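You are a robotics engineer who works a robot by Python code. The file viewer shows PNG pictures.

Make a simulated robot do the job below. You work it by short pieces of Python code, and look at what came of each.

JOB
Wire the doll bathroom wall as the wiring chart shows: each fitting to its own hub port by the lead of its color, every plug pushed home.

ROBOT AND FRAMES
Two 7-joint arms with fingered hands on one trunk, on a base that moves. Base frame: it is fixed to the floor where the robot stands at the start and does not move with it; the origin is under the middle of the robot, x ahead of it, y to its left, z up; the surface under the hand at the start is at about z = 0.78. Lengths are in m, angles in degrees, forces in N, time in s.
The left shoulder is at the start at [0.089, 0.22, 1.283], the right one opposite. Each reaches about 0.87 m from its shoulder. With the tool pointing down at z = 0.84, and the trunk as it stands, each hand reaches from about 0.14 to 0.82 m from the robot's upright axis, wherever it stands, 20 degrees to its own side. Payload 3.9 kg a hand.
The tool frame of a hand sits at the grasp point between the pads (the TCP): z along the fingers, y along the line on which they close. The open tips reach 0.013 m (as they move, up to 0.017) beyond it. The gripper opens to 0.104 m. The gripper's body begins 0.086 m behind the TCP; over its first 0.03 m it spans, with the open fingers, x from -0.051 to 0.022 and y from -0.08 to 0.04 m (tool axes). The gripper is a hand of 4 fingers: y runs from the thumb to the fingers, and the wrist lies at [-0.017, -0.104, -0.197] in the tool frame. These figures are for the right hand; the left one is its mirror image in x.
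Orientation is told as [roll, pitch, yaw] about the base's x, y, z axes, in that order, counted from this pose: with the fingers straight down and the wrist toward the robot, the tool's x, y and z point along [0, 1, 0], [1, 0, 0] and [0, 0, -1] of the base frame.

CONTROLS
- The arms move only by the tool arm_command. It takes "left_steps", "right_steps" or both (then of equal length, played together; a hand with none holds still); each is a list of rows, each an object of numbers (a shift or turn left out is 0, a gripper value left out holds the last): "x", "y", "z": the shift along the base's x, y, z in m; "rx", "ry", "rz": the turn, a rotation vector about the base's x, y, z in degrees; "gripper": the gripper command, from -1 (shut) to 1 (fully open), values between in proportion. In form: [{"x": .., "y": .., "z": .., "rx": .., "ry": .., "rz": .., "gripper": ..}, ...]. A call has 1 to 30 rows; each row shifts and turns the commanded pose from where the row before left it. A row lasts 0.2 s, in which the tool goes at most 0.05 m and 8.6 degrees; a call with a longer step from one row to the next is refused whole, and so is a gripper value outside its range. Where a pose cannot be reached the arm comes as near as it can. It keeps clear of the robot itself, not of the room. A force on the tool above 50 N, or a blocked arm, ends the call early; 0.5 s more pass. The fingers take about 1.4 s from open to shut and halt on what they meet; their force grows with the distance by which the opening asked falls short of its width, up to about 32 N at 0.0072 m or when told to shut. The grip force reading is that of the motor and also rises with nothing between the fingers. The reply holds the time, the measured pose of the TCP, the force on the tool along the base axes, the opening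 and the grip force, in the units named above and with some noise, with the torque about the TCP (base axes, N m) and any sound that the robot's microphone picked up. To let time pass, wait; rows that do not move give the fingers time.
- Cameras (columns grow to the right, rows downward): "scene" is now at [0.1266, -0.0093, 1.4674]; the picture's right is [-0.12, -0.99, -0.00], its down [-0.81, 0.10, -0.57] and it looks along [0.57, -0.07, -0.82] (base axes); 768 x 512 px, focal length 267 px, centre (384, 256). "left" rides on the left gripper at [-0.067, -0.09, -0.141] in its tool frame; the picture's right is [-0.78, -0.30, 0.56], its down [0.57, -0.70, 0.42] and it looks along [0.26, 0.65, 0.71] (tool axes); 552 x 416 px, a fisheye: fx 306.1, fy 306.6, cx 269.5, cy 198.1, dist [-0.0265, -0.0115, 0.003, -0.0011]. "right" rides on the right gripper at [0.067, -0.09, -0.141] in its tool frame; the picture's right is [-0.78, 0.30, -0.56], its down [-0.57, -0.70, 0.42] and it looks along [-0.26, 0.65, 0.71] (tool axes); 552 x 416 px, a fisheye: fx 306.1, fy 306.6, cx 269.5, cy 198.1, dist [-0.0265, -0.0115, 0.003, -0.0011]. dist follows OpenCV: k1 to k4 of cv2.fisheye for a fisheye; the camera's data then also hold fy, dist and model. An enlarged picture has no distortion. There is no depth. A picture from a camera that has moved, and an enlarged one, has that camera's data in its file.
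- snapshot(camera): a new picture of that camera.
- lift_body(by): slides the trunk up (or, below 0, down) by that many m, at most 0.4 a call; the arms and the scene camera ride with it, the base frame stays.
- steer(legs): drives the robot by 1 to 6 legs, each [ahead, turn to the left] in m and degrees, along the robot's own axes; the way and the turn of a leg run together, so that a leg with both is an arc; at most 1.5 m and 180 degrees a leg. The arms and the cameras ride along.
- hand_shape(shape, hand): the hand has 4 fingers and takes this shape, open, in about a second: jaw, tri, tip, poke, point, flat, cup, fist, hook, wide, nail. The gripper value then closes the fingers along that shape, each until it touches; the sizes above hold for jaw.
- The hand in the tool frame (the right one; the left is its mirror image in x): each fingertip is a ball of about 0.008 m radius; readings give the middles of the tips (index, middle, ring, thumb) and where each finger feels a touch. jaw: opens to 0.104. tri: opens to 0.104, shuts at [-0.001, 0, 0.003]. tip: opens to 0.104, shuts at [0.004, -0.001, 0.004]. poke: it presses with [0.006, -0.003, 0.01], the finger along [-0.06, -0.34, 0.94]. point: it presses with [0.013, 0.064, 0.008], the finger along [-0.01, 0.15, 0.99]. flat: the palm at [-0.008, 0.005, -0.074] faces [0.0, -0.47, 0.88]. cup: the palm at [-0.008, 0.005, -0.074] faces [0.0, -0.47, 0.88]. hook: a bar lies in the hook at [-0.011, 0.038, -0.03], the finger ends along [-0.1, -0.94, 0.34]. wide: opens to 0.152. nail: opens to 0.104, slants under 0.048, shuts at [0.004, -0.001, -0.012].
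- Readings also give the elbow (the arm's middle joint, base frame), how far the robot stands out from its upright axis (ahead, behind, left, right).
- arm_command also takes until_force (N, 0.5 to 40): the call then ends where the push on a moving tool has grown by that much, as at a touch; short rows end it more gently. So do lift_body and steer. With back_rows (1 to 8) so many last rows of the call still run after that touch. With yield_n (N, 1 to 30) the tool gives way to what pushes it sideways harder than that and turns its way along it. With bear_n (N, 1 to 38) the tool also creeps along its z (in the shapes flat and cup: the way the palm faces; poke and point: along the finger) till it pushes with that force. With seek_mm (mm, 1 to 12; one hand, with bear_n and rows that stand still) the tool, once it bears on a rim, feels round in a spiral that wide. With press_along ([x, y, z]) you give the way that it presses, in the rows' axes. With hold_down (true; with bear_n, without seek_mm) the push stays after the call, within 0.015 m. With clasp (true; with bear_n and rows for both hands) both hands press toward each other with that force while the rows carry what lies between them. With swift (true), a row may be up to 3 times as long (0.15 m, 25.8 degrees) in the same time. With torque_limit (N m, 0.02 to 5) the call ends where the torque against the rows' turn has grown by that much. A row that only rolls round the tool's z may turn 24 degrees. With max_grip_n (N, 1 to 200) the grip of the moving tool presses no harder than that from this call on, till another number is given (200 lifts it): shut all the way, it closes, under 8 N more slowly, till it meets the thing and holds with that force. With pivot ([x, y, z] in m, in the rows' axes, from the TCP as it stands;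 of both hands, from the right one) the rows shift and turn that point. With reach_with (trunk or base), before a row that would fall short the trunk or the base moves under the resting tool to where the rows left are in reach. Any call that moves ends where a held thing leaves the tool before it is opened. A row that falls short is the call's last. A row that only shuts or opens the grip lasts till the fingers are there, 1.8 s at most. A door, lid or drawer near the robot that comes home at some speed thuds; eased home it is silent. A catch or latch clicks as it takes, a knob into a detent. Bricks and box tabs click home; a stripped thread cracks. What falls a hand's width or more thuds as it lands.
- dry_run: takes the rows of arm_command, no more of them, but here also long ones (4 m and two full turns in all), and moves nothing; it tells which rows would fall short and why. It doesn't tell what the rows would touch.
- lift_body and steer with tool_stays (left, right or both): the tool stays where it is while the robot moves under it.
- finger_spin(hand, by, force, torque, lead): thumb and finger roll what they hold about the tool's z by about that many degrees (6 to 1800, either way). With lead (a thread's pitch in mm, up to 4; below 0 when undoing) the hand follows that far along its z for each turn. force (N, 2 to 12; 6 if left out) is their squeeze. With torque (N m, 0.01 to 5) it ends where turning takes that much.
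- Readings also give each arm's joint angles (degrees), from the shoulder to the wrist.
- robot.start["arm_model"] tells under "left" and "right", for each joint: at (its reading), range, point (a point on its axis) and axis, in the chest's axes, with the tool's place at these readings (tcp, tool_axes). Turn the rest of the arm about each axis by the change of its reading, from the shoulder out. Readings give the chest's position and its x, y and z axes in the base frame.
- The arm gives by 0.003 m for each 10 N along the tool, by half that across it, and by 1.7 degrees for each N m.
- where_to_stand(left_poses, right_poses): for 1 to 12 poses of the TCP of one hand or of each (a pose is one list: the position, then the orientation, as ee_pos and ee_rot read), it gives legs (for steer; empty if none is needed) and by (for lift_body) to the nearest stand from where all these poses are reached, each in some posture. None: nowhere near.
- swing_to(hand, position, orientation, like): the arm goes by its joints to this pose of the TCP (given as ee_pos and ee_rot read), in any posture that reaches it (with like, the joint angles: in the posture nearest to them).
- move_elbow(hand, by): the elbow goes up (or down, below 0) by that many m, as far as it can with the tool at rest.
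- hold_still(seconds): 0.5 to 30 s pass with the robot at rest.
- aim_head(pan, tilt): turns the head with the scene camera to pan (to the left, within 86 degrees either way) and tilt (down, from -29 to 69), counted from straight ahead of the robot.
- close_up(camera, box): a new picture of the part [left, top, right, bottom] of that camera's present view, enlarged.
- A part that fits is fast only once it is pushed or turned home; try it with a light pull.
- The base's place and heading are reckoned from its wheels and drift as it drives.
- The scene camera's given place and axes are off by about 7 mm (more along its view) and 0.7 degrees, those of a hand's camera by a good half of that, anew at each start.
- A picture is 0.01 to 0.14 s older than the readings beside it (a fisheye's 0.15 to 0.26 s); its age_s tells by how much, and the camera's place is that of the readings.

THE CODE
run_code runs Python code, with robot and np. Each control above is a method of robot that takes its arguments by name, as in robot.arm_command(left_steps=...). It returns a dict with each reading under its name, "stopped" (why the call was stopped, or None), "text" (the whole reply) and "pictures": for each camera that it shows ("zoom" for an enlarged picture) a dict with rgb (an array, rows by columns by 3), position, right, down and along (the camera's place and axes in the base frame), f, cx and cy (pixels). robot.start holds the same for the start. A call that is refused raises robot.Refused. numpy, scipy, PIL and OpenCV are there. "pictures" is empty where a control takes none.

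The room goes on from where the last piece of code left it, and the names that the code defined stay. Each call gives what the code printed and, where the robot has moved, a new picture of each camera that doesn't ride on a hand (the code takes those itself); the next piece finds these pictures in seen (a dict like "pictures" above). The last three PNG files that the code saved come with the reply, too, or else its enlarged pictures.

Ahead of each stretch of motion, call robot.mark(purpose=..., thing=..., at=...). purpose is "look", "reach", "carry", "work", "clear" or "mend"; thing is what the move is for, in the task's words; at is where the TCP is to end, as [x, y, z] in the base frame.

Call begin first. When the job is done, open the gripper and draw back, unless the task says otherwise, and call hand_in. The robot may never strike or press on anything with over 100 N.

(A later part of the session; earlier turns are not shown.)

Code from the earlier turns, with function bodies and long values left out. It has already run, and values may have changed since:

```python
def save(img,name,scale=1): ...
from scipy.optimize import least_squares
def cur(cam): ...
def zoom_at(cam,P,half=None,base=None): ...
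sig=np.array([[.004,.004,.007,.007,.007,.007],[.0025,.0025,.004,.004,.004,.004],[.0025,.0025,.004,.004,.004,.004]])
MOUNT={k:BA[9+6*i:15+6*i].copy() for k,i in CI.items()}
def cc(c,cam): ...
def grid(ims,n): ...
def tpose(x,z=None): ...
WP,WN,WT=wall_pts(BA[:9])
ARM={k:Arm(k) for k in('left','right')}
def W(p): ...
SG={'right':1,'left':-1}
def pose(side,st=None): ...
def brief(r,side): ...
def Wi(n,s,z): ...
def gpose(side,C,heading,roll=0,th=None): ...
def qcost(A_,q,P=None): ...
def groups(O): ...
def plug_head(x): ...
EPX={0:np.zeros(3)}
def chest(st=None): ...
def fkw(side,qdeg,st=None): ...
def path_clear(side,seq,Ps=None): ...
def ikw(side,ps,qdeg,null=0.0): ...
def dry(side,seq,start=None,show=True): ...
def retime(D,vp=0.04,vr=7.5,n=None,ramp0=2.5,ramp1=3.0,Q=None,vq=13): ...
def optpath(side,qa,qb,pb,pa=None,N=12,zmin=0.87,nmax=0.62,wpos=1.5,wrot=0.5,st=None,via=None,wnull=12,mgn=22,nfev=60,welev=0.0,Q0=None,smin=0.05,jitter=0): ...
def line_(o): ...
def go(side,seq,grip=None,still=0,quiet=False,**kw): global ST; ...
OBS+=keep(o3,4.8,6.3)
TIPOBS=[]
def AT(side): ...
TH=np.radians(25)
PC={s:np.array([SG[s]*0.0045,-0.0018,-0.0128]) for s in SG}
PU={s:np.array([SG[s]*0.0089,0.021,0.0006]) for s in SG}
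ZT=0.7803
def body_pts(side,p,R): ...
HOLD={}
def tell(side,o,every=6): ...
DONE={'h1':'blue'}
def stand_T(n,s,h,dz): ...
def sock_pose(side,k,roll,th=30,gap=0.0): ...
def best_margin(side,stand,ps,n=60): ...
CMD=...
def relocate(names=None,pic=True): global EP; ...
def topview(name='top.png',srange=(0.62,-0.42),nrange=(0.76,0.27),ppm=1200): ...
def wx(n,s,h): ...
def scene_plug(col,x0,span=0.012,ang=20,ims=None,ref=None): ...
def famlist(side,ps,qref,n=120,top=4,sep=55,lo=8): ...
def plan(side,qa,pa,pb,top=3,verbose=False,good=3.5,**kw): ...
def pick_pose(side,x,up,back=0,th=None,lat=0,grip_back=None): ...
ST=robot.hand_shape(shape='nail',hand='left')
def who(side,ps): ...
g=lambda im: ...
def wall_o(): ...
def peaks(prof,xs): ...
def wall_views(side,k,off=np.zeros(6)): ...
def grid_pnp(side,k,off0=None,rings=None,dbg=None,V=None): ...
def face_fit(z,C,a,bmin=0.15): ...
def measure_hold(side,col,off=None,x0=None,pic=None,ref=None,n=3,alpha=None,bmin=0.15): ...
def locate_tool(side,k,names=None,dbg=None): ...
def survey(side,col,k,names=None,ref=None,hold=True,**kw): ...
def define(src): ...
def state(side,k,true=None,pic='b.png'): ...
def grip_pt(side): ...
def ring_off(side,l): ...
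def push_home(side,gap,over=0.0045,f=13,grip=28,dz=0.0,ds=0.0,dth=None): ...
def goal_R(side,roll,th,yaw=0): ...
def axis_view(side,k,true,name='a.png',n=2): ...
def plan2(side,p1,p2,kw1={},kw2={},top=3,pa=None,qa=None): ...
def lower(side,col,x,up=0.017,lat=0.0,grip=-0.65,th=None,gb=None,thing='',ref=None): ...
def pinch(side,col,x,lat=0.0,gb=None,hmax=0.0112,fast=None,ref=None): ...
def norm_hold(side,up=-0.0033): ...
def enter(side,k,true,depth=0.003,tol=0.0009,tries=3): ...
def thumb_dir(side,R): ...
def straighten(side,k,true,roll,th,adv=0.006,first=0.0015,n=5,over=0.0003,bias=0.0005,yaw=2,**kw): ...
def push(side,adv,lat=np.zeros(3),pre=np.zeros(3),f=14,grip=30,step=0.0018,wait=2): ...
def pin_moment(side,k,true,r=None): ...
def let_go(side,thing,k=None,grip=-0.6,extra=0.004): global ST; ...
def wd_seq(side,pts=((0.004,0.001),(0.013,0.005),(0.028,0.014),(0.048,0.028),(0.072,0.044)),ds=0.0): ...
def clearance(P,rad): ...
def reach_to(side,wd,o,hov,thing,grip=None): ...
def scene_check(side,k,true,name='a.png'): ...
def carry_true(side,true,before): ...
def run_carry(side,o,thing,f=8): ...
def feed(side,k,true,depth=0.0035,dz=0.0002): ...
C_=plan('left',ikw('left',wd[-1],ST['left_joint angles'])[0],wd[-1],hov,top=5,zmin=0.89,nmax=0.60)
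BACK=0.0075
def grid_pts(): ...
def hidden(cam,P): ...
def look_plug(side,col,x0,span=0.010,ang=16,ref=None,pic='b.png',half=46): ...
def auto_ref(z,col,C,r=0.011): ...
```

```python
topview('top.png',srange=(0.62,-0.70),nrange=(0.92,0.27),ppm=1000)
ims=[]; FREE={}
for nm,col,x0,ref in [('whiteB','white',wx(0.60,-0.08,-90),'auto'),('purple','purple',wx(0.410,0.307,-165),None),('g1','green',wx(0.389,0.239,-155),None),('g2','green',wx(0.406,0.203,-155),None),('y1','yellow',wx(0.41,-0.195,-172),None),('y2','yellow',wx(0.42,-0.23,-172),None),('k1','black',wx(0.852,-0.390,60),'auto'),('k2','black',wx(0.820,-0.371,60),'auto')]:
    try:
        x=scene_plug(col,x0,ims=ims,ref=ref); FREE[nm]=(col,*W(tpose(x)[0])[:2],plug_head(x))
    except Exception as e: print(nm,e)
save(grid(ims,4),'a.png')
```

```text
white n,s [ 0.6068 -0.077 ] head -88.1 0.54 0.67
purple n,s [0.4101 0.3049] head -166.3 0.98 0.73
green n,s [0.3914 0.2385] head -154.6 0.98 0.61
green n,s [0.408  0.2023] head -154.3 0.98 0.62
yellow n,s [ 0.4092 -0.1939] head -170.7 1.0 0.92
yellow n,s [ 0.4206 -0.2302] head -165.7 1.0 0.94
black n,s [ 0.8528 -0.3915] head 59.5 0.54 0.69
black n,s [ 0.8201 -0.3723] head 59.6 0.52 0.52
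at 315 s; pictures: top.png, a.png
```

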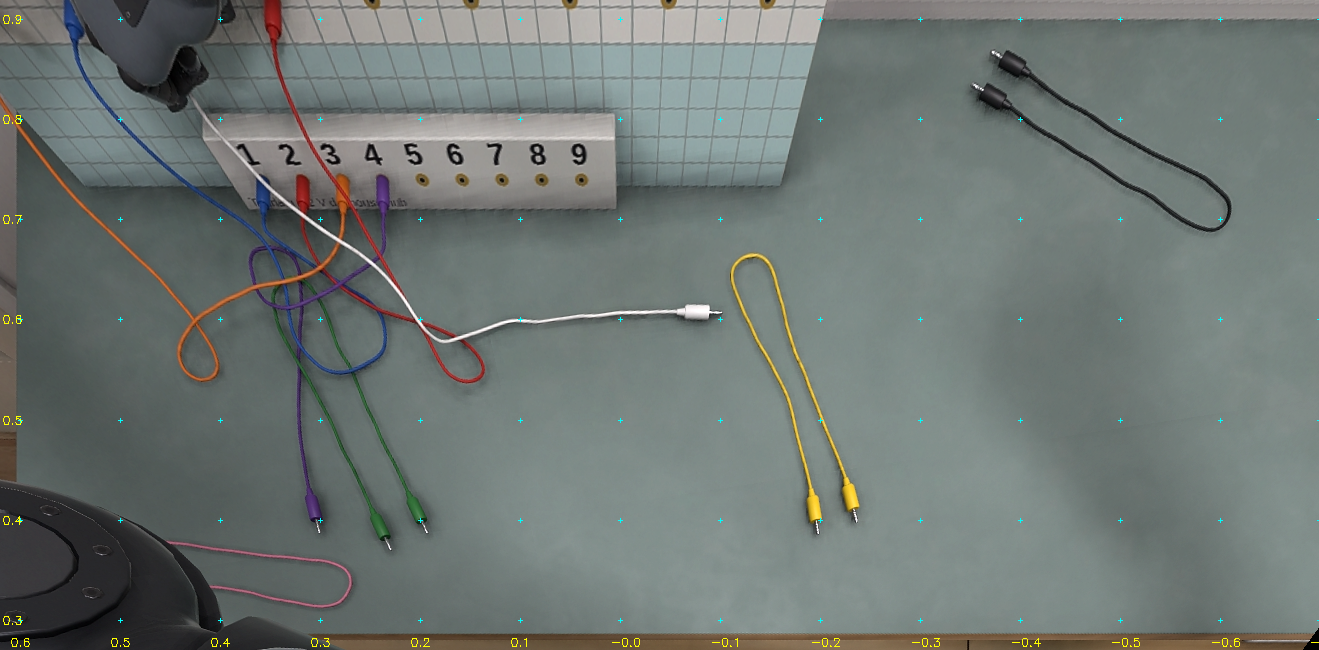

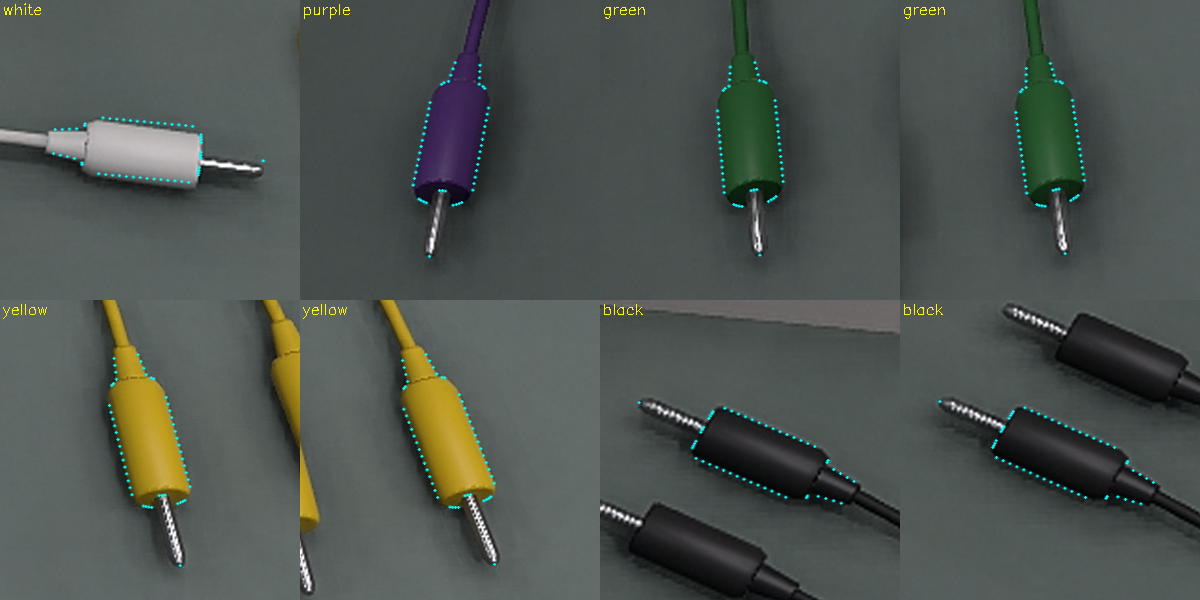

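```python
import copy,time
Mx=np.diag([-1,1,1.]); print(HOLD)
HOLD['right']={k:Mx@v for k,v in HOLD['left'].items()}
FREE['whiteB']=('white',0.6068,-0.077,-94); FREE['p1']=('pink',0.389,0.529,82); FREE['p2']=('pink',0.350,0.534,82)
T_={}
for nm,(col,n,s,h) in FREE.items(): T_[nm]=pick_pose('right',wx(n,s,h),0.009)
for k in('h5','h6','h7','h8','h9'): T_[k]=sock_pose('right',k,27,34)
for k,r in(('f5',12),('f6',0),('f7',0),('f8',0),('f9',0)): T_[k]=sock_pose('right',k,r,32)
TG=T_
print(' '*12,' '.join('%6s'%k for k in TG))
for h in(45,55,62,70):
    for dz in(-0.06,-0.11,-0.16):
        print('%4d %6.2f '%(h,dz),' '.join('%6d'%best_margin('right',(0,0,h,dz),p) for p in TG.values()))
```

```text
{'right': {'C': array([ 0.0077, -0.0042, -0.0079]), 'a': array([ 0.8692, -0.3402,  0.3589]), 'tip': array([ 0.0301, -0.013 ,  0.0014])}, 'left': {'C': array([-0.0091, -0.0055, -0.0068]), 'a': array([-0.8346, -0.4068,  0.3715]), 'tip': array([-0.0307, -0.016 ,  0.0028])}}
             whiteB purple     g1     g2     y1     y2     k1     k2     p1     p2     h5     h6     h7     h8     h9     f5     f6     f7     f8     f9
  45  -0.06      33     46     37     41     31     34     15     45     13     -1     39     51     48     54     51     31     22     21     26     33
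  45  -0.11      33     38     33     28     23     25     36     50     20      9     44     47     49     52     49     20     21     25     19     29
  45  -0.16      28     32     27     33     14     16     45     52     26     21     40     40     46     48     46     22     17     16     21     22
  55  -0.06      39     37     41     42     29     24     -1     44     29     29     53     49     54     56     53     33     25     27     32     34
  55  -0.11      36     30     32     23     28     24     30     46     37     33     50     45     52     51     46     31     24     19     25     28
  55  -0.16      32     24     27     29     22     29     35     48     37     35     43     46     44     43     44     26     20     21     19     27
  62  -0.06      41     35     40     38     30     36     -1     32     41     20     54     57     52     54     43     34     27     29     34     30
  62  -0.11      39     27     33     33     30     28     19     42     39     35     51     51     48     44     36     30     24     23     28     33
  62  -0.16      35     19     28     27     21     21     32     43     38     33     48     47     42     34     29     21     22     24     29     36
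  70  -0.06      43     40     37     37     31     40     -1     24     35     40     53     53     47     40     35     35     27     34     31     36
  70  -0.11      41     34     33     31     27     34     -1     35     29     37     35     48     35     31     27     30     27     25     35     40
  70  -0.16      31     16     29     22     28     26     19     40     34     35     44     34     28     24     30     27     31     32     36     42
at 315 s; pictures: none, as the robot has not moved
```

```python
REAL=ST
def fake(h,dz):
    Rb,tb=stand_T(0,0,h,dz); d=dict(REAL); d['chest position']=tb.tolist(); d['chest axes']=Rb.T.tolist(); return d
ST=fake(55,-0.11); t0=time.time()
try:
    side='right'; res={}
    for nm,k,roll in(('k2','f8',0),('k1','h5',27),('whiteB','h6',27)):
        col,n,s,h=FREE[nm]; x=wx(n,s,h); hov=pick_pose(side,x,0.045); print(nm,k)
        for qa in famlist(side,hov,[57,86,-56,113,-113,110,-7],top=3):
            o=plan(side,qa,hov,sock_pose(side,k,roll,30,0.045),top=2,zmin=0.89,nmax=0.60)[0]; print('   from',qa.round().astype(int),'m',int(qcost(ARM[side],np.radians(qa)).min()),line_(o))
        print(time.time()-t0)
finally: ST=REAL
```

```text
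k2 f8
   from [ -35   59   48   46 -115   46 -136] m 31 ('cost 5.3 mg 8 rows 27 simerr 0.000', [-2, 110, -18, 101, -100, 93, 6], [-8, 111, -14, 100, -99, 92, 6], 0.028)
   from [ 35  52 116  50 -33 -58   9] m 30 ('cost 2.4 mg 8 rows 19 simerr 0.000', [59, -15, 82, 103, -87, -82, 106], [60, -15, 83, 103, -88, -81, 106], 0.034)
   from [  14  107 -103   70   79    9  130] m 40 ('cost 6.3 mg 16 rows 43 simerr 0.000', [19, 111, -40, 102, -100, 92, 6], [18, 111, -39, 102, -100, 92, 6], 0.024)
11.660701513290405
k1 h5
   from [ -5  54  62  43  26 -56  44] m 30 ('cost 7.2 mg 15 rows 43 simerr 0.000', [19, 64, -32, 106, 53, -94, -146], [20, 64, -33, 106, 53, -94, -146], 0.012)
   from [-35  76  11  50  81 -33  70] m 30 ('cost 9.1 mg 7 rows 46 simerr 0.000', [22, 67, -37, 106, 56, -91, -144], [23, 68, -38, 106, 57, -90, -143], 0.012)
   from [  33   88 -134   28 -150  -29   19] m 12 ('cost 6.3 mg 6 rows 26 simerr 0.000', [52, 80, -71, 87, -103, 74, 23], [49, 79, -66, 87, -105, 75, 23], 0.012)
27.216870307922363
whiteB h6
   from [  53   99 -103   74  -45   82   57] m 32 ('cost 1.5 mg 31 rows 16 simerr 0.000', [65, 87, -91, 92, -97, 65, 24], [65, 87, -92, 92, -97, 65, 24], -0.048)
   from [  8  93 -43  71 -60  91  63] m 23 ('cost 1.4 mg 22 rows 16 simerr 0.000', [28, 80, -42, 92, -111, 80, 20], [27, 80, -41, 92, -111, 80, 20], -0.048)
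   from [  35  100  -68   91  128  -84 -101] m 31 ('cost 1.5 mg 20 rows 16 simerr 0.000', [40, 87, -66, 114, 69, -73, -137], [40, 87, -66, 114, 69, -74, -137], -0.048)
32.53581357002258
at 315 s; pictures: none, as the robot has not moved
```

```python
def trial(h,dz,jobs,top=5):
    global ST
    ST=fake(h,dz)
    try:
        for nm,k,roll in jobs:
            col,n,s,hh=FREE[nm]; x=wx(n,s,hh); hov=pick_pose('right',x,0.045); print(h,dz,nm,k); L=[]
            for qa in famlist('right',hov,[57,86,-56,113,-113,110,-7],top=top):
                o=plan('right',qa,hov,sock_pose('right',k,roll,30,0.045),top=3,zmin=0.89,nmax=0.60)[0]; L.append((o['score'],qa,o))
            for sc,qa,o in sorted(L,key=lambda a:a[0])[:3]: print('   from',qa.round().astype(int),'m',int(qcost(ARM['right'],np.radians(qa)).min()),'sc %.1f mg %d rows %d'%(sc,o['mg'],len(o['rows'])),o['qend'].round().astype(int),{k_:v for k_,v in o['clear'].items() if v<0.03})
    finally: ST=REAL
t0=time.time(); trial(55,-0.11,[('k2','f8',0),('k1','h5',27),('whiteB','h6',27)]); print(time.time()-t0)
```

```text
55 -0.11 k2 f8
   from [ 34  52 116  50 -33 -59   9] m 31 sc 3.8 mg 8 rows 19 [ 59 -15  83 103 -88 -82 106] {}
   from [-11  43  64  63  24 -62  49] m 50 sc 4.6 mg 10 rows 21 [  30   -3   49  104  -63 -107  113] {}
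   from [ -32   56   53   47 -121   49 -137] m 33 sc 6.1 mg 10 rows 27 [  1 111 -22 101 -99  92   6] {}
55 -0.11 k1 h5
   from [  33   88 -136   28 -149  -29   19] m 11 sc 6.7 mg 7 rows 29 [  80   82 -110  109   78  -62 -132] {'table': 0.012, 'plugs': 0.026}
   from [ -3  54  65  42  23 -56  43] m 30 sc 9.0 mg 14 rows 43 [  19   63  -31  105   52  -95 -146] {'table': 0.012, 'plugs': 0.026}
   from [-14  95 -50  46 140 -20  52] m 23 sc 9.2 mg 18 rows 46 [  25   70  -41  107   58  -89 -143] {'lamps': 0.019, 'table': 0.012, 'plugs': 0.026}
55 -0.11 whiteB h6
   from [ 34  98 -79  73 -50  85  59] m 29 sc 8.1 mg 29 rows 16 [  47   86  -69   92 -102   71   22] {'wall': -0.043, 'lamps': -0.048, 'table': 0.012}
   from [ -3  85 -22  69 -71  98  66] m 16 sc 8.1 mg 16 rows 16 [  21   76  -31   92 -116   84   18] {'wall': -0.043, 'lamps': -0.048, 'table': 0.012}
   from [  28   99  -61   91  127  -85 -100] m 30 sc 8.1 mg 19 rows 16 [  35   86  -60  113   67  -76 -138] {'wall': -0.043, 'lamps': -0.048, 'table': 0.012}
66.97851014137268
at 315 s; pictures: none, as the robot has not moved
```

```python
TL_={}
for nm,(col,n,s,h) in FREE.items():
    if nm[0]!='k': TL_[nm]=pick_pose('left',wx(n,s,h),0.009)
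for k in('h6','h7','h8','h9'): TL_[k]=sock_pose('left',k,-20,29)
for k,r in(('f5',0),('f6',0),('f7',0),('f8',0),('f9',0)): TL_[k]=sock_pose('left',k,r,32)
TR_={k:TG[k] for k in('k1','k2','h5','f8','p1','p2','h7','f9','y1','h9','f7')}
print(' '*20,'L:',' '.join('%4s'%k[:4] for k in TL_),' R:',' '.join('%4s'%k for k in TR_))
t0=time.time()
for s in(0,-0.15,-0.3):
  for h in(-20,0,20,40):
    for dz in(-0.11,):
        print('%5.2f %4d %6.2f    '%(s,h,dz),'  ',' '.join('%4d'%best_margin('left',(0,s,h,dz),p,n=40) for p in TL_.values()),'   ',' '.join('%4d'%best_margin('right',(0,s,h,dz),p,n=40) for p in TR_.values()))
print(time.time()-t0)
# clearances
D0=dict(DONE)
for extra in([],['f8']):
    for k in('h6','h7','h8','h9'):
        DONE.clear(); DONE.update(D0); DONE.update({e:'x' for e in extra+['h%d'%(int(k[1])-1)]})
        print('left',k,extra,who('left',sock_pose('left',k,-20,31)))
DONE.clear(); DONE.update(D0); DONE['h6']='x'
for side_ in('left','right'):
    b=[]
    for roll in range(-30,41,5):
        for th in range(15,61,5):
            w_=who(side_,sock_pose(side_,'h5',roll,th)); b.append((w_[0][0],roll,th,w_))
    print(side_,sorted(b,reverse=True)[:4])
DONE.clear(); DONE.update(D0)
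```

```text
L: whit purp   g1   g2   y1   y2   p1   p2   h6   h7   h8   h9   f5   f6   f7   f8   f9  R:   k1   k2   h5   f8   p1   p2   h7   f9   y1   h9   f7
 0.00  -20  -0.11          40   35   30   26   34   40   40   35   21   16   20   19   30   27   24   23    9       -1   -1   -1   -1   -1   -1   -1   -1   47   -1   -1
 0.00    0  -0.11          45   54   39   38   44   38   28   32   14    8   -1   -1   31   23   10   -1   -1       -1   -1   -1   11   -1   -1   -1   23   49   17   -1
 0.00   20  -0.11          21   51   37   38   15   -1   27   25   -1   -1   -1   -1   -1   -1   -1   -1   -1        8   43   16   16   -1   -1   35   31   43   48   24
 0.00   40  -0.11          -1   43   42   48   -1   -1   17   24   -1   -1   -1   -1   -1   -1   -1   -1   -1       37   54   44   18   -1   -1   40   27   26   38   11
-0.15  -20  -0.11          30   40   31   32   18   22   40   38   27   24   23   21   36   31   27   23   28       -1   -1   -1   -1   -1   -1   -1   -1   48   -1   -1
-0.15    0  -0.11          43   47   55   52   33   38   35   36   24   27   19   18   24   17   33   27   10       -1   16   -1   -1   -1   -1   -1   -1   38   -1   -1
-0.15   20  -0.11          45   35   54   49   42   37   23   25   -1   -1   -1   -1   20   13   -1   -1   -1       43   56   -1   10   -1   -1   -1   25   37   16   -1
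-0.15   40  -0.11          -1   -1   41   47   -1   -1   -1   -1   -1   -1   -1   -1   -1   -1   -1   -1   -1       54   58   16   18   -1   -1   33   26   31   46   21
-0.30  -20  -0.11          46   -1   45   42   28   29   -1   -1   38   36   30   29   44   42   34   22   25       -1   -1   -1   -1   -1   -1   -1   -1   24   -1   -1
-0.30    0  -0.11          55   -1   34   50   32   28   -1   -1   33   31   34   26   37   39   35   33   29       -1   -1   -1   -1   -1   -1   -1   -1   47   -1   -1
-0.30   20  -0.11          60   -1   24   31   43   45   -1   -1   -1   -1   -1   -1   -1   22   20   16   -1       42   50   -1   -1   -1   -1   -1   -1   31   -1   -1
-0.30   40  -0.11          25   -1   -1   -1   33   29   -1   -1   -1   -1   -1   -1   -1   -1   -1   -1   -1       54   50   -1   -1   -1   -1   -1   20   29   17   -1
19.577261924743652
left h6 [] [(1, 1, 'plugs'), (3, 3, 'hub'), (8, 9, 'wall')]
left h7 [] [(1, 1, 'plugs'), (3, 3, 'hub'), (8, 9, 'wall')]
left h8 [] [(1, 1, 'plugs'), (3, 3, 'hub'), (8, 9, 'wall')]
left h9 [] [(1, 1, 'plugs'), (3, 3, 'hub'), (8, 9, 'wall')]
left h6 ['f8'] [(1, 1, 'plugs'), (3, 3, 'hub'), (8, 9, 'wall')]
left h7 ['f8'] [(1, 1, 'plugs'), (3, 3, 'hub'), (8, 9, 'wall')]
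left h8 ['f8'] [(-8, 9, 'plugs'), (1, 1, 'plugs'), (3, 3, 'hub')]
left h9 ['f8'] [(1, 1, 'plugs'), (3, 3, 'hub'), (8, 9, 'wall')]
left [(5, 40, 40, [(5, 1, 'plugs'), (5, 2, 'plugs'), (5, 3, 'hub')]), (4, 40, 45, [(4, 1, 'table'), (4, 5, 'table'), (5, 3, 'hub')]), (3, 40, 35, [(3, 2, 'plugs'), (4, 1, 'plugs'), (4, 3, 'hub')]), (3, 35, 45, [(3, 1, 'plugs'), (4, 5, 'table'), (5, 2, 'plugs')])]
right [(5, 40, 40, [(5, 1, 'plugs'), (5, 2, 'plugs'), (5, 3, 'hub')]), (4, 40, 45, [(4, 1, 'table'), (4, 5, 'table'), (5, 3, 'hub')]), (3, 40, 35, [(3, 2, 'plugs'), (4, 1, 'plugs'), (4, 3, 'hub')]), (3, 35, 45, [(3, 1, 'plugs'), (4, 5, 'table'), (5, 2, 'plugs')])]
at 315 s; pictures: none, as the robot has not moved
```

```python
t0=time.time()
for h,dz in((35,-0.11),(45,-0.11)):
    trial(h,dz,[('k2','f8',0),('k1','h5',27)],top=5); print(time.time()-t0)
for nm in('k1','k2'):
    col,n,s,hh=FREE[nm]; print(nm,who('right',pick_pose('right',wx(n,s,hh),0.009)),clearance(*body_pts('right',*pick_pose('right',wx(n,s,hh),0.009))))
z=zoom_at('scene',Wi(0.88,-0.39,ZT),base=cc(cur('scene'),'scene')); save(np.clip(z['rgb']*1.3,0,255).astype(np.uint8),'a.png',1.5)
```

```text
35 -0.11 k2 f8
   from [  37   95  -92   51  -48   20 -129] m 39 sc 4.3 mg 8 rows 19 [  64   77  -68   90 -115  107    3] {}
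   from [ 45  30  85  55 -28 -59  23] m 42 sc 6.5 mg 5 rows 22 [ 45 -21  44  89 -77 -99 119] {}
   from [  5  48  27  64  26 -61  65] m 52 sc 6.5 mg 5 rows 22 [  34   -8   24   89  -59 -112  125] {}
35 -0.11 k1 h5
   from [  42   85 -104   35  -23   24 -148] m 23 sc 4.3 mg 21 rows 24 [  70   48  -80   67 -105   78   17] {'table': 0.012, 'plugs': 0.026}
   from [  14   63   21   29 -131   48 -140] m 17 sc 5.3 mg 15 rows 24 [  43   32  -28   71 -147   99    2] {'lamps': 0.024, 'table': 0.012, 'plugs': 0.026}
   from [ 45  88 -93  55  98 -21  85] m 43 sc 8.2 mg 21 rows 44 [  70   50  -87   89   72  -77 -142] {'table': 0.012, 'plugs': 0.026}
64.03711915016174
45 -0.11 k2 f8
   from [  4  41  55  64  15 -65  49] m 50 sc 5.0 mg 7 rows 20 [  32   -6   36   98  -62 -110  119] {}
   from [ 48  43 109  53 -40 -56   9] m 37 sc 5.6 mg 9 rows 24 [119  -3 137 115  44  39 -69] {}
   from [  -9  101  -59   56  -21   14 -148] m 24 sc 7.4 mg 5 rows 28 [  30   87  -34   98 -119  111    1] {'lamps': 0.023}
45 -0.11 k1 h5
   from [   2   90  -63   35  -26   25 -151] m 21 sc 5.6 mg 18 rows 26 [  42   56  -43   79 -125   91   15] {'wall': 0.016, 'table': 0.012, 'plugs': 0.026}
   from [  -1   60   53   32 -142   51 -147] m 20 sc 7.0 mg 12 rows 27 [  27   35   -9   83 -156  106   -2] {'lamps': 0.024, 'table': 0.012, 'plugs': 0.026}
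   from [  6  95 -57  55 104 -21  79] m 43 sc 8.7 mg 16 rows 45 [  44   60  -58   99   60  -88 -143] {'table': 0.012, 'plugs': 0.026}
131.97104620933533
k1 [(-2, 5, 'table'), (1, 1, 'table'), (5, 3, 'table')] {'wall': np.float64(0.16382394113486923), 'lamps': np.float64(0.21102771358645064), 'hub': np.float64(0.34492332987378016), 'room': np.float64(0.035370484504612124), 'table': np.float64(-0.0017902077984531702), 'plugs': np.float64(0.5640681234491784)}
k2 [(-2, 5, 'table'), (1, 1, 'table'), (5, 3, 'table')] {'wall': np.float64(0.1378761111106045), 'lamps': np.float64(0.1847143481240604), 'hub': np.float64(0.32170606346004754), 'room': np.float64(0.0680123975009518), 'table': np.float64(-0.0017902077984531702), 'plugs': np.float64(0.5411205065061794)}
at 315 s; pictures: a.png
```

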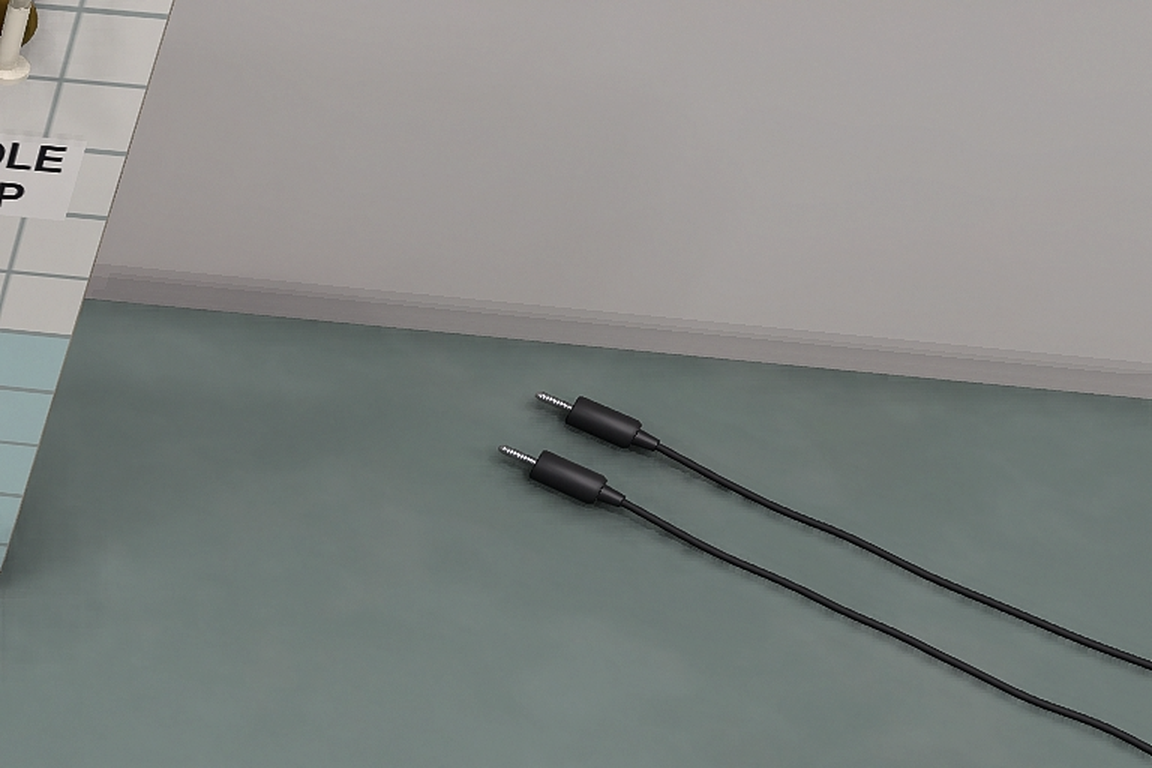

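```python
D0=dict(DONE)
DONE.update({e:'x' for e in('f8','h5','h6','h7')})
for roll in(-10,-15,-20,-25,-30,-35):
    print(roll,[ (th,who('left',sock_pose('left','h8',roll,th))[:2]) for th in(26,31,36,41)])
print('camera rel. socket',[(W(body_pts('left',*sock_pose('left','h8',r_,t_))[0][9])-W(WP['h8'])).round(3) for r_,t_ in((-20,26),(-20,31),(-25,31),(-25,36))])
DONE.clear(); DONE.update(D0)
for roll in(0,8,16,24):
    print('f8 right',roll,[who('right',sock_pose('right','f8',roll,th))[0] for th in(28,33,38)],[best_margin('right',(0,0,h,-0.11),sock_pose('right','f8',roll,32)) for h in(25,35,45,55)],[best_margin('right',(0,0,h,-0.06),sock_pose('right','f8',roll,32)) for h in(25,35,45,55)])
for roll in(20,27,34):
    print('h5 right',roll,[who('right',sock_pose('right','h5',roll,th))[:2] for th in(28,33,38)],[best_margin('right',(0,0,h,-0.11),sock_pose('right','h5',roll,34)) for h in(25,35,45,55)])
print(' '*14,' '.join('%4s'%k[:4] for k in TL_))
for h in(-20,-35,-50,-65):
    for dz in(-0.06,-0.11): print('%4d %6.2f   '%(h,dz),' '.join('%4d'%best_margin('left',(0,0,h,dz),p,n=50) for p in TL_.values()))
```

```text
-10 [(26, [(-6, 9, 'wall'), (-4, 1, 'plugs')]), (31, [(-4, 1, 'plugs'), (3, 3, 'hub')]), (36, [(-5, 1, 'plugs'), (4, 3, 'hub')]), (41, [(-6, 1, 'plugs'), (5, 3, 'hub')])]
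-15 [(26, [(-6, 9, 'wall'), (-1, 1, 'plugs')]), (31, [(-2, 1, 'plugs'), (3, 3, 'hub')]), (36, [(-3, 1, 'plugs'), (4, 3, 'hub')]), (41, [(-3, 1, 'plugs'), (5, 3, 'hub')])]
-20 [(26, [(-10, 9, 'plugs'), (2, 1, 'plugs')]), (31, [(-8, 9, 'plugs'), (1, 1, 'plugs')]), (36, [(-2, 9, 'plugs'), (0, 1, 'plugs')]), (41, [(-1, 1, 'plugs'), (5, 3, 'hub')])]
-25 [(26, [(-11, 9, 'plugs'), (3, 3, 'hub')]), (31, [(-9, 9, 'plugs'), (3, 3, 'hub')]), (36, [(-3, 9, 'plugs'), (3, 1, 'plugs')]), (41, [(2, 1, 'plugs'), (5, 3, 'hub')])]
-30 [(26, [(-6, 9, 'wall'), (3, 3, 'hub')]), (31, [(0, 9, 'plugs'), (3, 3, 'hub')]), (36, [(4, 3, 'hub'), (4, 9, 'plugs')]), (41, [(5, 1, 'plugs'), (5, 3, 'hub')])]
-35 [(26, [(-6, 9, 'wall'), (3, 3, 'hub')]), (31, [(3, 3, 'hub'), (8, 9, 'wall')]), (36, [(4, 3, 'hub'), (8, 1, 'plugs')]), (41, [(5, 3, 'hub'), (8, 1, 'plugs')])]
camera rel. socket [array([ 0.011, -0.117,  0.133]), array([-0.003, -0.117,  0.135]), array([-0.003, -0.128,  0.124]), array([-0.018, -0.129,  0.125])]
f8 right 0 [(3, 3, 'wall'), (4, 3, 'wall'), (5, 3, 'wall')] [29, 24, 20, 26] [29, 23, 31, 32]
f8 right 8 [(3, 3, 'wall'), (4, 3, 'wall'), (5, 3, 'wall')] [30, 32, 29, 33] [35, 33, 37, 38]
f8 right 16 [(3, 3, 'wall'), (4, 3, 'wall'), (5, 3, 'wall')] [28, 37, 37, 30] [38, 37, 41, 35]
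f8 right 24 [(2, 8, 'lamps'), (4, 3, 'wall'), (5, 3, 'wall')] [39, 36, 42, 28] [41, 46, 45, 31]
h5 right 20 [[(-8, 9, 'lamps'), (3, 3, 'hub')], [(4, 3, 'hub'), (6, 9, 'lamps')], [(4, 3, 'hub'), (10, 5, 'table')]] [20, 38, 40, 36]
h5 right 27 [[(-8, 9, 'lamps'), (3, 3, 'hub')], [(4, 3, 'hub'), (6, 9, 'lamps')], [(4, 3, 'hub'), (9, 5, 'table')]] [27, 44, 46, 50]
h5 right 34 [[(-4, 9, 'lamps'), (3, 3, 'hub')], [(4, 3, 'hub'), (8, 1, 'table')], [(4, 3, 'hub'), (8, 1, 'table')]] [35, 50, 48, 55]
               whit purp   g1   g2   y1   y2   p1   p2   h6   h7   h8   h9   f5   f6   f7   f8   f9
 -20  -0.06      46   44   32   37   41   46   46   45   25   26   22   15   35   32   30   28   12
 -20  -0.11      40   35   21   25   33   40   40   35   25   22   21   12   32   30   28   24    9
 -35  -0.06      38   34   26   19   31   34   39   37   24   27   24   23   35   26   26   27   27
 -35  -0.11      30   25   21   14   23   39   30   28   21   18   19   18   27   26   18   16   19
 -50  -0.06      29   37   35   33   35   38   41   41   21   30   24   23   33   35   32   28   22
 -50  -0.11      22   28   25   22   29   32   33   24   26   25   19   21   27   28   25   20   16
 -65  -0.06      24   39   31   34   29   32   36   28   39   26   27   31   39   30   31   29   29
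 -65  -0.11      16   35   36   24   24   27   21   24   36   30   27   24   39   22   30   24   26
at 315 s; pictures: none, as the robot has not moved
```

```python
t0=time.time()
for h,dz in((30,-0.06),(40,-0.06),(50,-0.06),(35,-0.11)):
    trial(h,dz,[('k2','h5',27)],top=4); print(time.time()-t0)
```

```text
30 -0.06 k2 h5
   from [  45   81 -102   42  -42   18 -133] m 29 sc 3.7 mg 29 rows 22 [ 74  35 -93  54 -97  68  14] {'table': 0.012, 'plugs': 0.026}
   from [  12   59   10   39 -131   45 -130] m 27 sc 4.7 mg 14 rows 23 [  46   23  -32   59 -152   91    0] {'lamps': 0.025, 'table': 0.012, 'plugs': 0.026}
   from [ 12  49  10  55  29 -51  69] m 43 sc 8.3 mg 19 rows 43 [  56   33  -69   75   55  -84 -151] {'table': 0.012, 'plugs': 0.026}
27.08118486404419
40 -0.06 k2 h5
   from [   2   86  -48   42  -59   22 -131] m 30 sc 4.0 mg 25 rows 22 [  43   44  -44   69 -133   87   11] {'table': 0.012, 'plugs': 0.026}
   from [  -6   60   26   42 -127   44 -132] m 30 sc 4.2 mg 15 rows 22 [  35   35  -26   71 -148   94    4] {'lamps': 0.025, 'table': 0.012, 'plugs': 0.026}
   from [ -4  51  23  59  34 -50  69] m 47 sc 6.4 mg 5 rows 23 [ 29  -6   6  73 -20 -98 168] {'table': 0.012, 'plugs': 0.026}
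54.477184534072876
50 -0.06 k2 h5
   from [ -18   53   51   42 -132   46 -141] m 29 sc 5.0 mg 14 rows 23 [  19   38   -8   82 -154   99    0] {'lamps': 0.027, 'table': 0.012, 'plugs': 0.026}
   from [ -29   81  -18   40  -55   22 -139] m 28 sc 7.3 mg 14 rows 30 [  39   62  -51   78 -119   80   18] {'lamps': 0.029, 'table': 0.012, 'plugs': 0.026}
   from [ -2  98 -76  63  58   2 141] m 30 sc 9.3 mg 24 rows 44 [  43   64  -57   78 -116   78   19] {'lamps': 0.023, 'table': 0.012, 'plugs': 0.026}
76.28337287902832
35 -0.11 k2 h5
   from [  38   95  -93   51  -47   20 -130] m 39 sc 3.5 mg 21 rows 22 [  65   47  -72   67 -111   81   16] {'table': 0.012, 'plugs': 0.026}
   from [   4   87  -32   47  -83   32 -120] m 35 sc 4.1 mg 19 rows 23 [  49   39  -42   69 -134   94    8] {'lamps': 0.027, 'table': 0.012, 'plugs': 0.026}
   from [  -1   62   24   49 -131   52 -128] m 33 sc 4.2 mg 16 rows 22 [  43   32  -29   71 -147   99    3] {'lamps': 0.025, 'table': 0.012, 'plugs': 0.026}
100.75284075737
at 315 s; pictures: none, as the robot has not moved
```

```python
def ride(ps,st0,st1):
    R0_,t0_=chest(st0); R1_,t1_=chest(st1); D=R1_@R0_.T; return (t1_+D@(ps[0]-t0_),D@ps[1])
H1_=36; F_=fake(H1_,-0.06); t0=time.time()
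col,n,s,hh=FREE['k2']; hov=pick_pose('right',wx(n,s,hh),0.045,back=0.02); goal=sock_pose('right','h5',27,33,0.045)
qR=np.array(REAL['right_joint angles']); pR=pose('right')
ST=F_
try:
    pa=ride(pR,REAL,F_); print('ride',W(pa[0]))
    o1,o2=plan2('right',hov,goal,kw1=dict(zmin=0.92,nmax=0.80),kw2=dict(zmin=0.89,nmax=0.58),pa=pa,qa=qR); print(o1['clear']); tell('right',o1,10); tell('right',o2,6)
    q=qR.copy()
    for h in np.linspace(-21.5,H1_,12):
        ST=fake(h,-0.06); q,e=ikw('right',pR,q); print(int(h),q.round(),round(e,4))
finally: ST=REAL
for h in np.linspace(-21.5,H1_,7):
    f_=fake(h,-0.06); p,R,P=fkw('right',qR,f_); print(int(h),W(p).round(3),path_clear('right',[(p,R)],[P]))
print(time.time()-t0)
```

```text
ride [ 0.5965 -0.0183  1.0079]
  reach ('cost 1.6 mg 4 rows 16 simerr 0.000', [16, 87, -68, 44, -49, 19, -135], [17, 88, -71, 44, -47, 18, -136], 0.034) 
     then ('cost 3.0 mg 27 rows 23 simerr 0.000', [56, 43, -63, 65, -123, 80, 17], [55, 42, -62, 65, -124, 81, 17], 0.012)
{'wall': 0.055, 'lamps': 0.058, 'hub': 0.186, 'room': 0.078, 'table': 0.034, 'plugs': 0.277}
cost 1.56 margin 4 {'wall': 0.055, 'lamps': 0.058, 'hub': 0.186, 'room': 0.078, 'table': 0.034, 'plugs': 0.277}
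     [ 0.596 -0.018  1.022] head 21 elev -0 [  57   86  -56  113 -113  110   -7]
     [ 0.623 -0.097  0.992] head 25 elev -9 [  49  100  -57  108 -104   94  -27]
     [ 0.646 -0.182  0.978] head 31 elev -14 [ 43 111 -60 101 -95  81 -48]
     [ 0.689 -0.254  0.971] head 37 elev -14 [ 39 114 -65  88 -87  69 -70]
     [ 0.746 -0.308  0.958] head 46 elev -8 [ 36 110 -69  72 -77  56 -92]
     [ 0.792 -0.355  0.919] head 54 elev -2 [  29  102  -72   57  -63   40 -114]
     [ 0.806 -0.396  0.825] head 60 elev -0 [  16   87  -68   44  -49   19 -135]
cost 2.97 margin 27 {'wall': 0.058, 'lamps': 0.038, 'hub': 0.049, 'room': 0.078, 'table': 0.012, 'plugs': 0.026}
     [ 0.806 -0.396  0.825] head 60 elev -0 [  17   88  -71   44  -47   18 -136]
     [ 0.698 -0.353  0.862] head 59 elev -7 [  19  107  -74   70  -54   37 -121]
     [ 0.612 -0.299  0.893] head 56 elev -14 [  21  118  -72   89  -61   50 -104]
     [ 0.57  -0.234  0.906] head 53 elev -18 [ 22 120 -66 100 -68  58 -87]
     [ 0.555 -0.167  0.912] head 49 elev -18 [ 25 116 -59 106 -75  64 -69]
     [ 0.555 -0.1    0.914] head 43 elev -16 [ 29 108 -55 109 -81  70 -52]
     [ 0.563 -0.034  0.915] head 36 elev -12 [ 34  97 -52 108 -88  75 -35]
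     [0.575 0.031 0.91 ] head 28 elev -8 [ 40  85 -53 104 -96  79 -20]
     [0.594 0.093 0.894] head 19 elev -5 [  46   72  -55   96 -104   82   -7]
     [0.622 0.146 0.86 ] head 8 elev -0 [  51   57  -59   82 -113   82    5]
     [0.65  0.188 0.816] head -4 elev 7 [  56   43  -63   65 -123   80   17]
-21 [  57.   86.  -56.  113. -113.  111.   -7.] 0.0
-16 [  53.   96.  -55.  116. -109.  107.   -6.] 0.0001
-11 [  49.  106.  -55.  120. -105.  101.   -5.] 0.0001
-5 [  45.  117.  -57.  123. -101.   94.   -4.] 0.0001
0 [ 43. 128. -62. 125. -97.  87.  -5.] 0.0
4 [ 42. 138. -67. 128. -95.  80.  -6.] 0.0
9 [  61.  144.  -87.  129. -101.   84.   -9.] 0.0016
15 [ 35. 144. -76. 128. -93.  72.  -5.] 0.0412
20 [ 35. 144. -82. 129. -94.  70.  -3.] 0.0781
25 [ 35. 144. -95. 130. -97.  63.   0.] 0.1146
30 [  35.  144. -103.  126. -100.   61.    3.] 0.1026
36 [-10. 144. -90. 123. -86.  25.   4.] 0.0932
-21 [ 0.306 -0.513  1.009] {'wall': 0.43, 'lamps': 0.428, 'hub': 0.595, 'room': 0.533, 'table': 0.231, 'plugs': 0.74}
-11 [ 0.387 -0.455  1.009] {'wall': 0.353, 'lamps': 0.349, 'hub': 0.525, 'room': 0.459, 'table': 0.231, 'plugs': 0.663}
-2 [ 0.457 -0.384  1.009] {'wall': 0.285, 'lamps': 0.277, 'hub': 0.455, 'room': 0.396, 'table': 0.231, 'plugs': 0.586}
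7 [ 0.515 -0.303  1.009] {'wall': 0.214, 'lamps': 0.215, 'hub': 0.367, 'room': 0.348, 'table': 0.231, 'plugs': 0.509}
16 [ 0.558 -0.213  1.009] {'wall': 0.166, 'lamps': 0.143, 'hub': 0.288, 'room': 0.316, 'table': 0.231, 'plugs': 0.437}
26 [ 0.586 -0.117  1.009] {'wall': 0.141, 'lamps': 0.109, 'hub': 0.231, 'room': 0.299, 'table': 0.231, 'plugs': 0.364}
36 [ 0.597 -0.018  1.009] {'wall': 0.126, 'lamps': 0.103, 'hub': 0.202, 'room': 0.3, 'table': 0.231, 'plugs': 0.277}
15.04013705253601
at 315 s; pictures: none, as the robot has not moved
```

```python
t0=time.time(); F2_=fake(-58,-0.06)
col,n,s,hh=FREE['whiteB']; hovw=pick_pose('left',wx(n,s,hh),0.045,back=0.02); goalw=sock_pose('left','h6',-20,26,0.045)
ST=F2_
try:
    L=[]
    for qa in famlist('left',hovw,REAL['left_joint angles'],top=5):
        o=plan('left',qa,hovw,goalw,top=3,zmin=0.87,nmax=0.62)[0]; L.append((o['score'],qa,o)); print(qa.round().astype(int),int(qcost(ARM['left'],np.radians(qa)).min()),'sc %.1f'%o['score'],line_(o))
finally: ST=REAL
park2=gpose('left',Wi(0.42,-0.10,0.99),-70)
park=ride(park2,F2_,REAL); print(W(park[0]))
wd=wd_seq('left',((0.005,0),(0.016,0.001),(0.036,0.003),(0.062,0.007),(0.088,0.012)))
qa=ikw('left',wd[-1],ST['left_joint angles'])[0]
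C_=plan('left',qa,wd[-1],park,top=3,verbose=True,zmin=0.93,nmax=0.62); tell('left',C_[0],12); print(time.time()-t0)
```

```text
[  -1  111  -46  119 -151   38  -26] 13 sc 1.4 ('cost 0.7 mg 13 rows 16 simerr 0.000', [3, 92, -47, 90, -121, 93, 10], [3, 92, -47, 90, -121, 93, 10], 0.019)
[ -48   75   16  115 -146   48  -67] 18 sc 2.6 ('cost 1.5 mg 11 rows 17 simerr 0.000', [-18, 79, -13, 91, -137, 104, 2], [-19, 78, -11, 91, -139, 105, 1], 0.019)
[  66  111 -115  120 -155   38  -27] 8 sc 1.5 ('cost 0.8 mg 9 rows 16 simerr 0.000', [60, 93, -117, 89, -108, 80, 16], [60, 93, -118, 89, -107, 79, 16], 0.019)
[-22   0  23 123   0 -69  60] 20 sc 1.6 ('cost 0.9 mg 17 rows 16 simerr 0.000', [-2, 1, 39, 90, -53, -97, 134], [-2, 1, 40, 90, -54, -97, 134], 0.019)
[-45  61   1 124  10 -53 122] 20 sc 2.8 ('cost 1.7 mg 13 rows 20 simerr 0.000', [-7, 7, 32, 91, -46, -102, 139], [-8, 8, 31, 91, -44, -103, 139], 0.019)
[0.3986 0.1684 0.9764]
Traceback (most recent call last):
  File "code210", line 13, in <module>
    C_=plan('left',qa,wd[-1],park,top=3,verbose=True,zmin=0.93,nmax=0.62); tell('left',C_[0],12); print(time.time()-t0)
                                                                                       ~~^^^
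IndexError: list index out of range
at 315 s; pictures: none, as the robot has not moved
```

```python
print('after wd',qa.round())
for q in([30,100,-62,112,-130,62,-22],[25,105,-60,110,-135,55,-25],[35,100,-68,115,-130,65,-20],[30,95,-62,115,-130,70,-20]):
    print(q)
    for h in(-55,-40,-21.5,0,36):
        p,R,P=fkw('left',np.array(q,float),fake(h,-0.06)); a=R@AT('left'); print('   ',h,W(p).round(3),'head %.0f elev %.0f'%(np.degrees(np.arctan2(a@WT,a@WN)),np.degrees(np.arcsin(a[2]))),'elbow',W(P[3]).round(2),'wrist',W(P[5]).round(2),min(path_clear('left',[(p,R)],[P]).items(),key=lambda a:a[1]))
```

```text
after wd [  39.   99.  -57.  103. -122.   84.   -8.]
[30, 100, -62, 112, -130, 62, -22]
    -55 [ 0.639 -0.079  0.838] head -62 elev 2 elbow [0.49 0.19 1.25] wrist [ 0.52 -0.07  1.03] ('hub', 0.055)
    -40 [0.637 0.089 0.838] head -47 elev 2 elbow [0.42 0.31 1.25] wrist [0.52 0.07 1.03] ('hub', 0.047)
    -21.5 [0.576 0.286 0.838] head -29 elev 2 elbow [0.3  0.43 1.25] wrist [0.47 0.23 1.03] ('table', 0.059)
    0 [0.431 0.478 0.838] head -7 elev 2 elbow [0.12 0.51 1.25] wrist [0.35 0.39 1.03] ('table', 0.059)
    36 [0.068 0.64  0.838] head 29 elev 2 elbow [-0.2   0.48  1.25] wrist [0.06 0.52 1.03] ('table', 0.059)
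[25, 105, -60, 110, -135, 55, -25]
    -55 [ 0.683 -0.045  0.85 ] head -67 elev 3 elbow [0.48 0.2  1.27] wrist [ 0.55 -0.03  1.03] ('wall', 0.014)
    -40 [0.672 0.134 0.85 ] head -52 elev 3 elbow [0.41 0.32 1.27] wrist [0.54 0.11 1.03] ('hub', 0.021)
    -21.5 [0.595 0.34  0.85 ] head -33 elev 3 elbow [0.29 0.43 1.27] wrist [0.47 0.28 1.03] ('table', 0.071)
    0 [0.429 0.534 0.85 ] head -12 elev 3 elbow [0.11 0.51 1.27] wrist [0.34 0.43 1.03] ('table', 0.071)
    36 [0.033 0.684 0.85 ] head 24 elev 3 elbow [-0.21  0.47  1.27] wrist [0.02 0.55 1.03] ('table', 0.071)
[35, 100, -68, 115, -130, 65, -20]
    -55 [ 0.616 -0.074  0.834] head -62 elev -1 elbow [0.49 0.19 1.26] wrist [ 0.5  -0.07  1.03] ('table', 0.056)
    -40 [0.614 0.089 0.834] head -47 elev -1 elbow [0.42 0.31 1.26] wrist [0.5  0.06 1.03] ('table', 0.056)
    -21.5 [0.554 0.279 0.834] head -28 elev -1 elbow [0.3  0.42 1.26] wrist [0.46 0.22 1.03] ('table', 0.056)
    0 [0.414 0.463 0.834] head -7 elev -1 elbow [0.13 0.51 1.26] wrist [0.35 0.37 1.03] ('table', 0.056)
    36 [0.063 0.617 0.834] head 29 elev -1 elbow [-0.19  0.48  1.26] wrist [0.06 0.5  1.03] ('table', 0.056)
[30, 95, -62, 115, -130, 70, -20]
    -55 [ 0.59  -0.087  0.818] head -62 elev -3 elbow [0.49 0.18 1.23] wrist [ 0.49 -0.09  1.02] ('table', 0.041)
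    -40 [0.592 0.069 0.818] head -47 elev -3 elbow [0.43 0.3  1.23] wrist [0.49 0.04 1.02] ('table', 0.041)
    -21.5 [0.539 0.253 0.818] head -28 elev -3 elbow [0.31 0.42 1.23] wrist [0.45 0.19 1.02] ('table', 0.041)
    0 [0.409 0.433 0.818] head -7 elev -3 elbow [0.14 0.51 1.23] wrist [0.35 0.35 1.02] ('table', 0.041)
    36 [0.076 0.591 0.818] head 29 elev -3 elbow [-0.19  0.49  1.23] wrist [0.08 0.49 1.02] ('table', 0.041)
at 315 s; pictures: none, as the robot has not moved
```

```python
def fq(q):
    p,R,P=fkw('left',q,REAL); r=np.hypot(*p[:2]); A_=ARM['left']; mg=np.degrees(np.minimum(np.radians(q)-A_.lim[:,0],A_.lim[:,1]-np.radians(q)))
    return np.r_[(q-qa)/40,(q-np.array([25,105,-70,115,-145,45,-25]))/70,max(0,0.965-p[2])/0.005,max(0,r-0.55)/0.005,np.maximum(0,20-mg)/3]
qp=least_squares(fq,qa).x; print(qp.round())
for h in(-55,-40,-21.5,0,36):
    p,R,P=fkw('left',qp,fake(h,-0.06)); a=R@AT('left'); print('   ',h,W(p).round(3),'head %.0f elev %.0f'%(np.degrees(np.arctan2(a@WT,a@WN)),np.degrees(np.arcsin(a[2]))),'elbow',W(P[3]).round(2),'wrist',W(P[5]).round(2),min(path_clear('left',[(p,R)],[P]).items(),key=lambda a:a[1]))
park=fkw('left',qp)[:2]; o=optpath('left',qa,qp,park,pa=wd[-1],zmin=0.93,nmax=0.62); print(line_(o)); tell('left',o,12)
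rows=wd+retime(o['seq'],Q=o['Q'],ramp0=1.0,ramp1=3); print(len(rows)); dry('left',rows)
```

```text
[  46.   88.  -51.  124. -114.   72.  -14.]
    -55 [ 0.474 -0.278  0.965] head -66 elev 15 elbow [0.51 0.13 1.23] wrist [ 0.41 -0.19  1.16] ('table', 0.168)
    -40 [ 0.53  -0.146  0.965] head -51 elev 15 elbow [0.46 0.26 1.23] wrist [ 0.44 -0.07  1.16] ('lamps', 0.142)
    -21.5 [0.549 0.03  0.965] head -33 elev 15 elbow [0.35 0.39 1.23] wrist [0.44 0.07 1.16] ('lamps', 0.149)
    0 [0.5   0.229 0.965] head -11 elev 15 elbow [0.18 0.49 1.23] wrist [0.39 0.23 1.16] ('table', 0.168)
    36 [0.27  0.479 0.965] head 25 elev 15 elbow [-0.14  0.51  1.23] wrist [0.18 0.41 1.16] ('table', 0.168)
('cost 0.1 mg 20 rows 11 simerr 0.000', [45, 88, -50, 124, -114, 72, -14], [45, 88, -51, 124, -114, 72, -14], 0.065)
cost 0.12 margin 20 {'wall': 0.093, 'lamps': 0.072, 'hub': 0.121, 'room': 0.267, 'table': 0.148, 'plugs': 0.065}
     [0.629 0.339 0.948] head 2 elev 10 [  39   99  -57  103 -122   84   -8]
     [0.613 0.276 0.947] head -5 elev 8 [  40   99  -56  109 -120   83   -9]
     [0.6   0.214 0.951] head -12 elev 8 [  41   97  -54  114 -118   81  -10]
     [0.587 0.153 0.958] head -19 elev 10 [  43   94  -53  118 -116   78  -11]
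     [0.57  0.093 0.966] head -26 elev 12 [  44   91  -52  121 -115   76  -13]
     [0.549 0.036 0.977] head -33 elev 15 [  45   88  -50  124 -114   72  -14]
15
every row is in reach
at 315 s; pictures: scene
```

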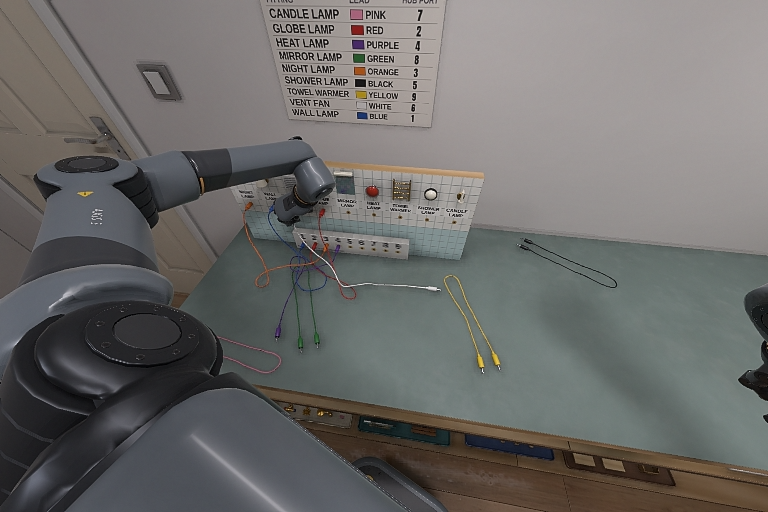

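```python
robot.mark(purpose='clear',thing='white plug in the VENT FAN socket',at=[float(v) for v in park[0]])
go('left',rows)
Fq=fake(36,-0.06); pr=ride(pose('right'),ST,Fq)
robot.mark(purpose='reach',thing='black lead',at=[float(v) for v in pr[0]])
r=robot.steer(legs=[[0,57.5]]); ST=r; print(r['stopped'],r['robot x, y, heading'],r['chest position'])
r=robot.aim_head(pan=-36,tilt=47); ST=r
for s_ in('left','right'): CMD[s_]=pose(s_); brief(r,s_)
relocate()
```

```text
t 319.0 stop None | left [0.5158, -0.194, 0.9633] [-30.3, 35.7, 50.0] F [0.6, -0.8, 0.8] open 0.0218 grip 0.1 q [46.1, 87.6, -51.5, 124.1, -114.7, 72.2, -13.5]
    ["left joints allow a turn about the tool's z of: [60.0, -340.0]"]
    off cmd mm [ 1.1  0.1 -1.6] deg [-0.01 -0.27  0.47]
None [0.0026, 0.0004, 13.4] [0.0004, 0.0005, 1.2101]
t 323.9 stop None | left [0.4349, 0.339, 0.9622] [-30.3, 35.8, 108.4] F [-0.2, 0.7, -0.4] open 0.0218 grip 0.1 q [46.1, 87.6, -51.5, 124.1, -114.8, 72.2, -13.4]
t 323.9 stop None | right [0.5438, -0.2473, 1.0072] [23.4, 8.2, -113.6] F [-0.1, 1.0, -0.5] open 0.021 grip 0.1 q [57.2, 85.9, -56.0, 112.9, -112.6, 110.6, -7.2]
8 sockets; stand [-0.0005 -0.0001  0.0033] view [ 0.  -0.  -0.   0.4 -0.2  0.2] rms 0.11685955292357204 robot n,s,heading [0.    0.001] 37.15057608136732
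at 324 s; pictures: scene, rings.png
```

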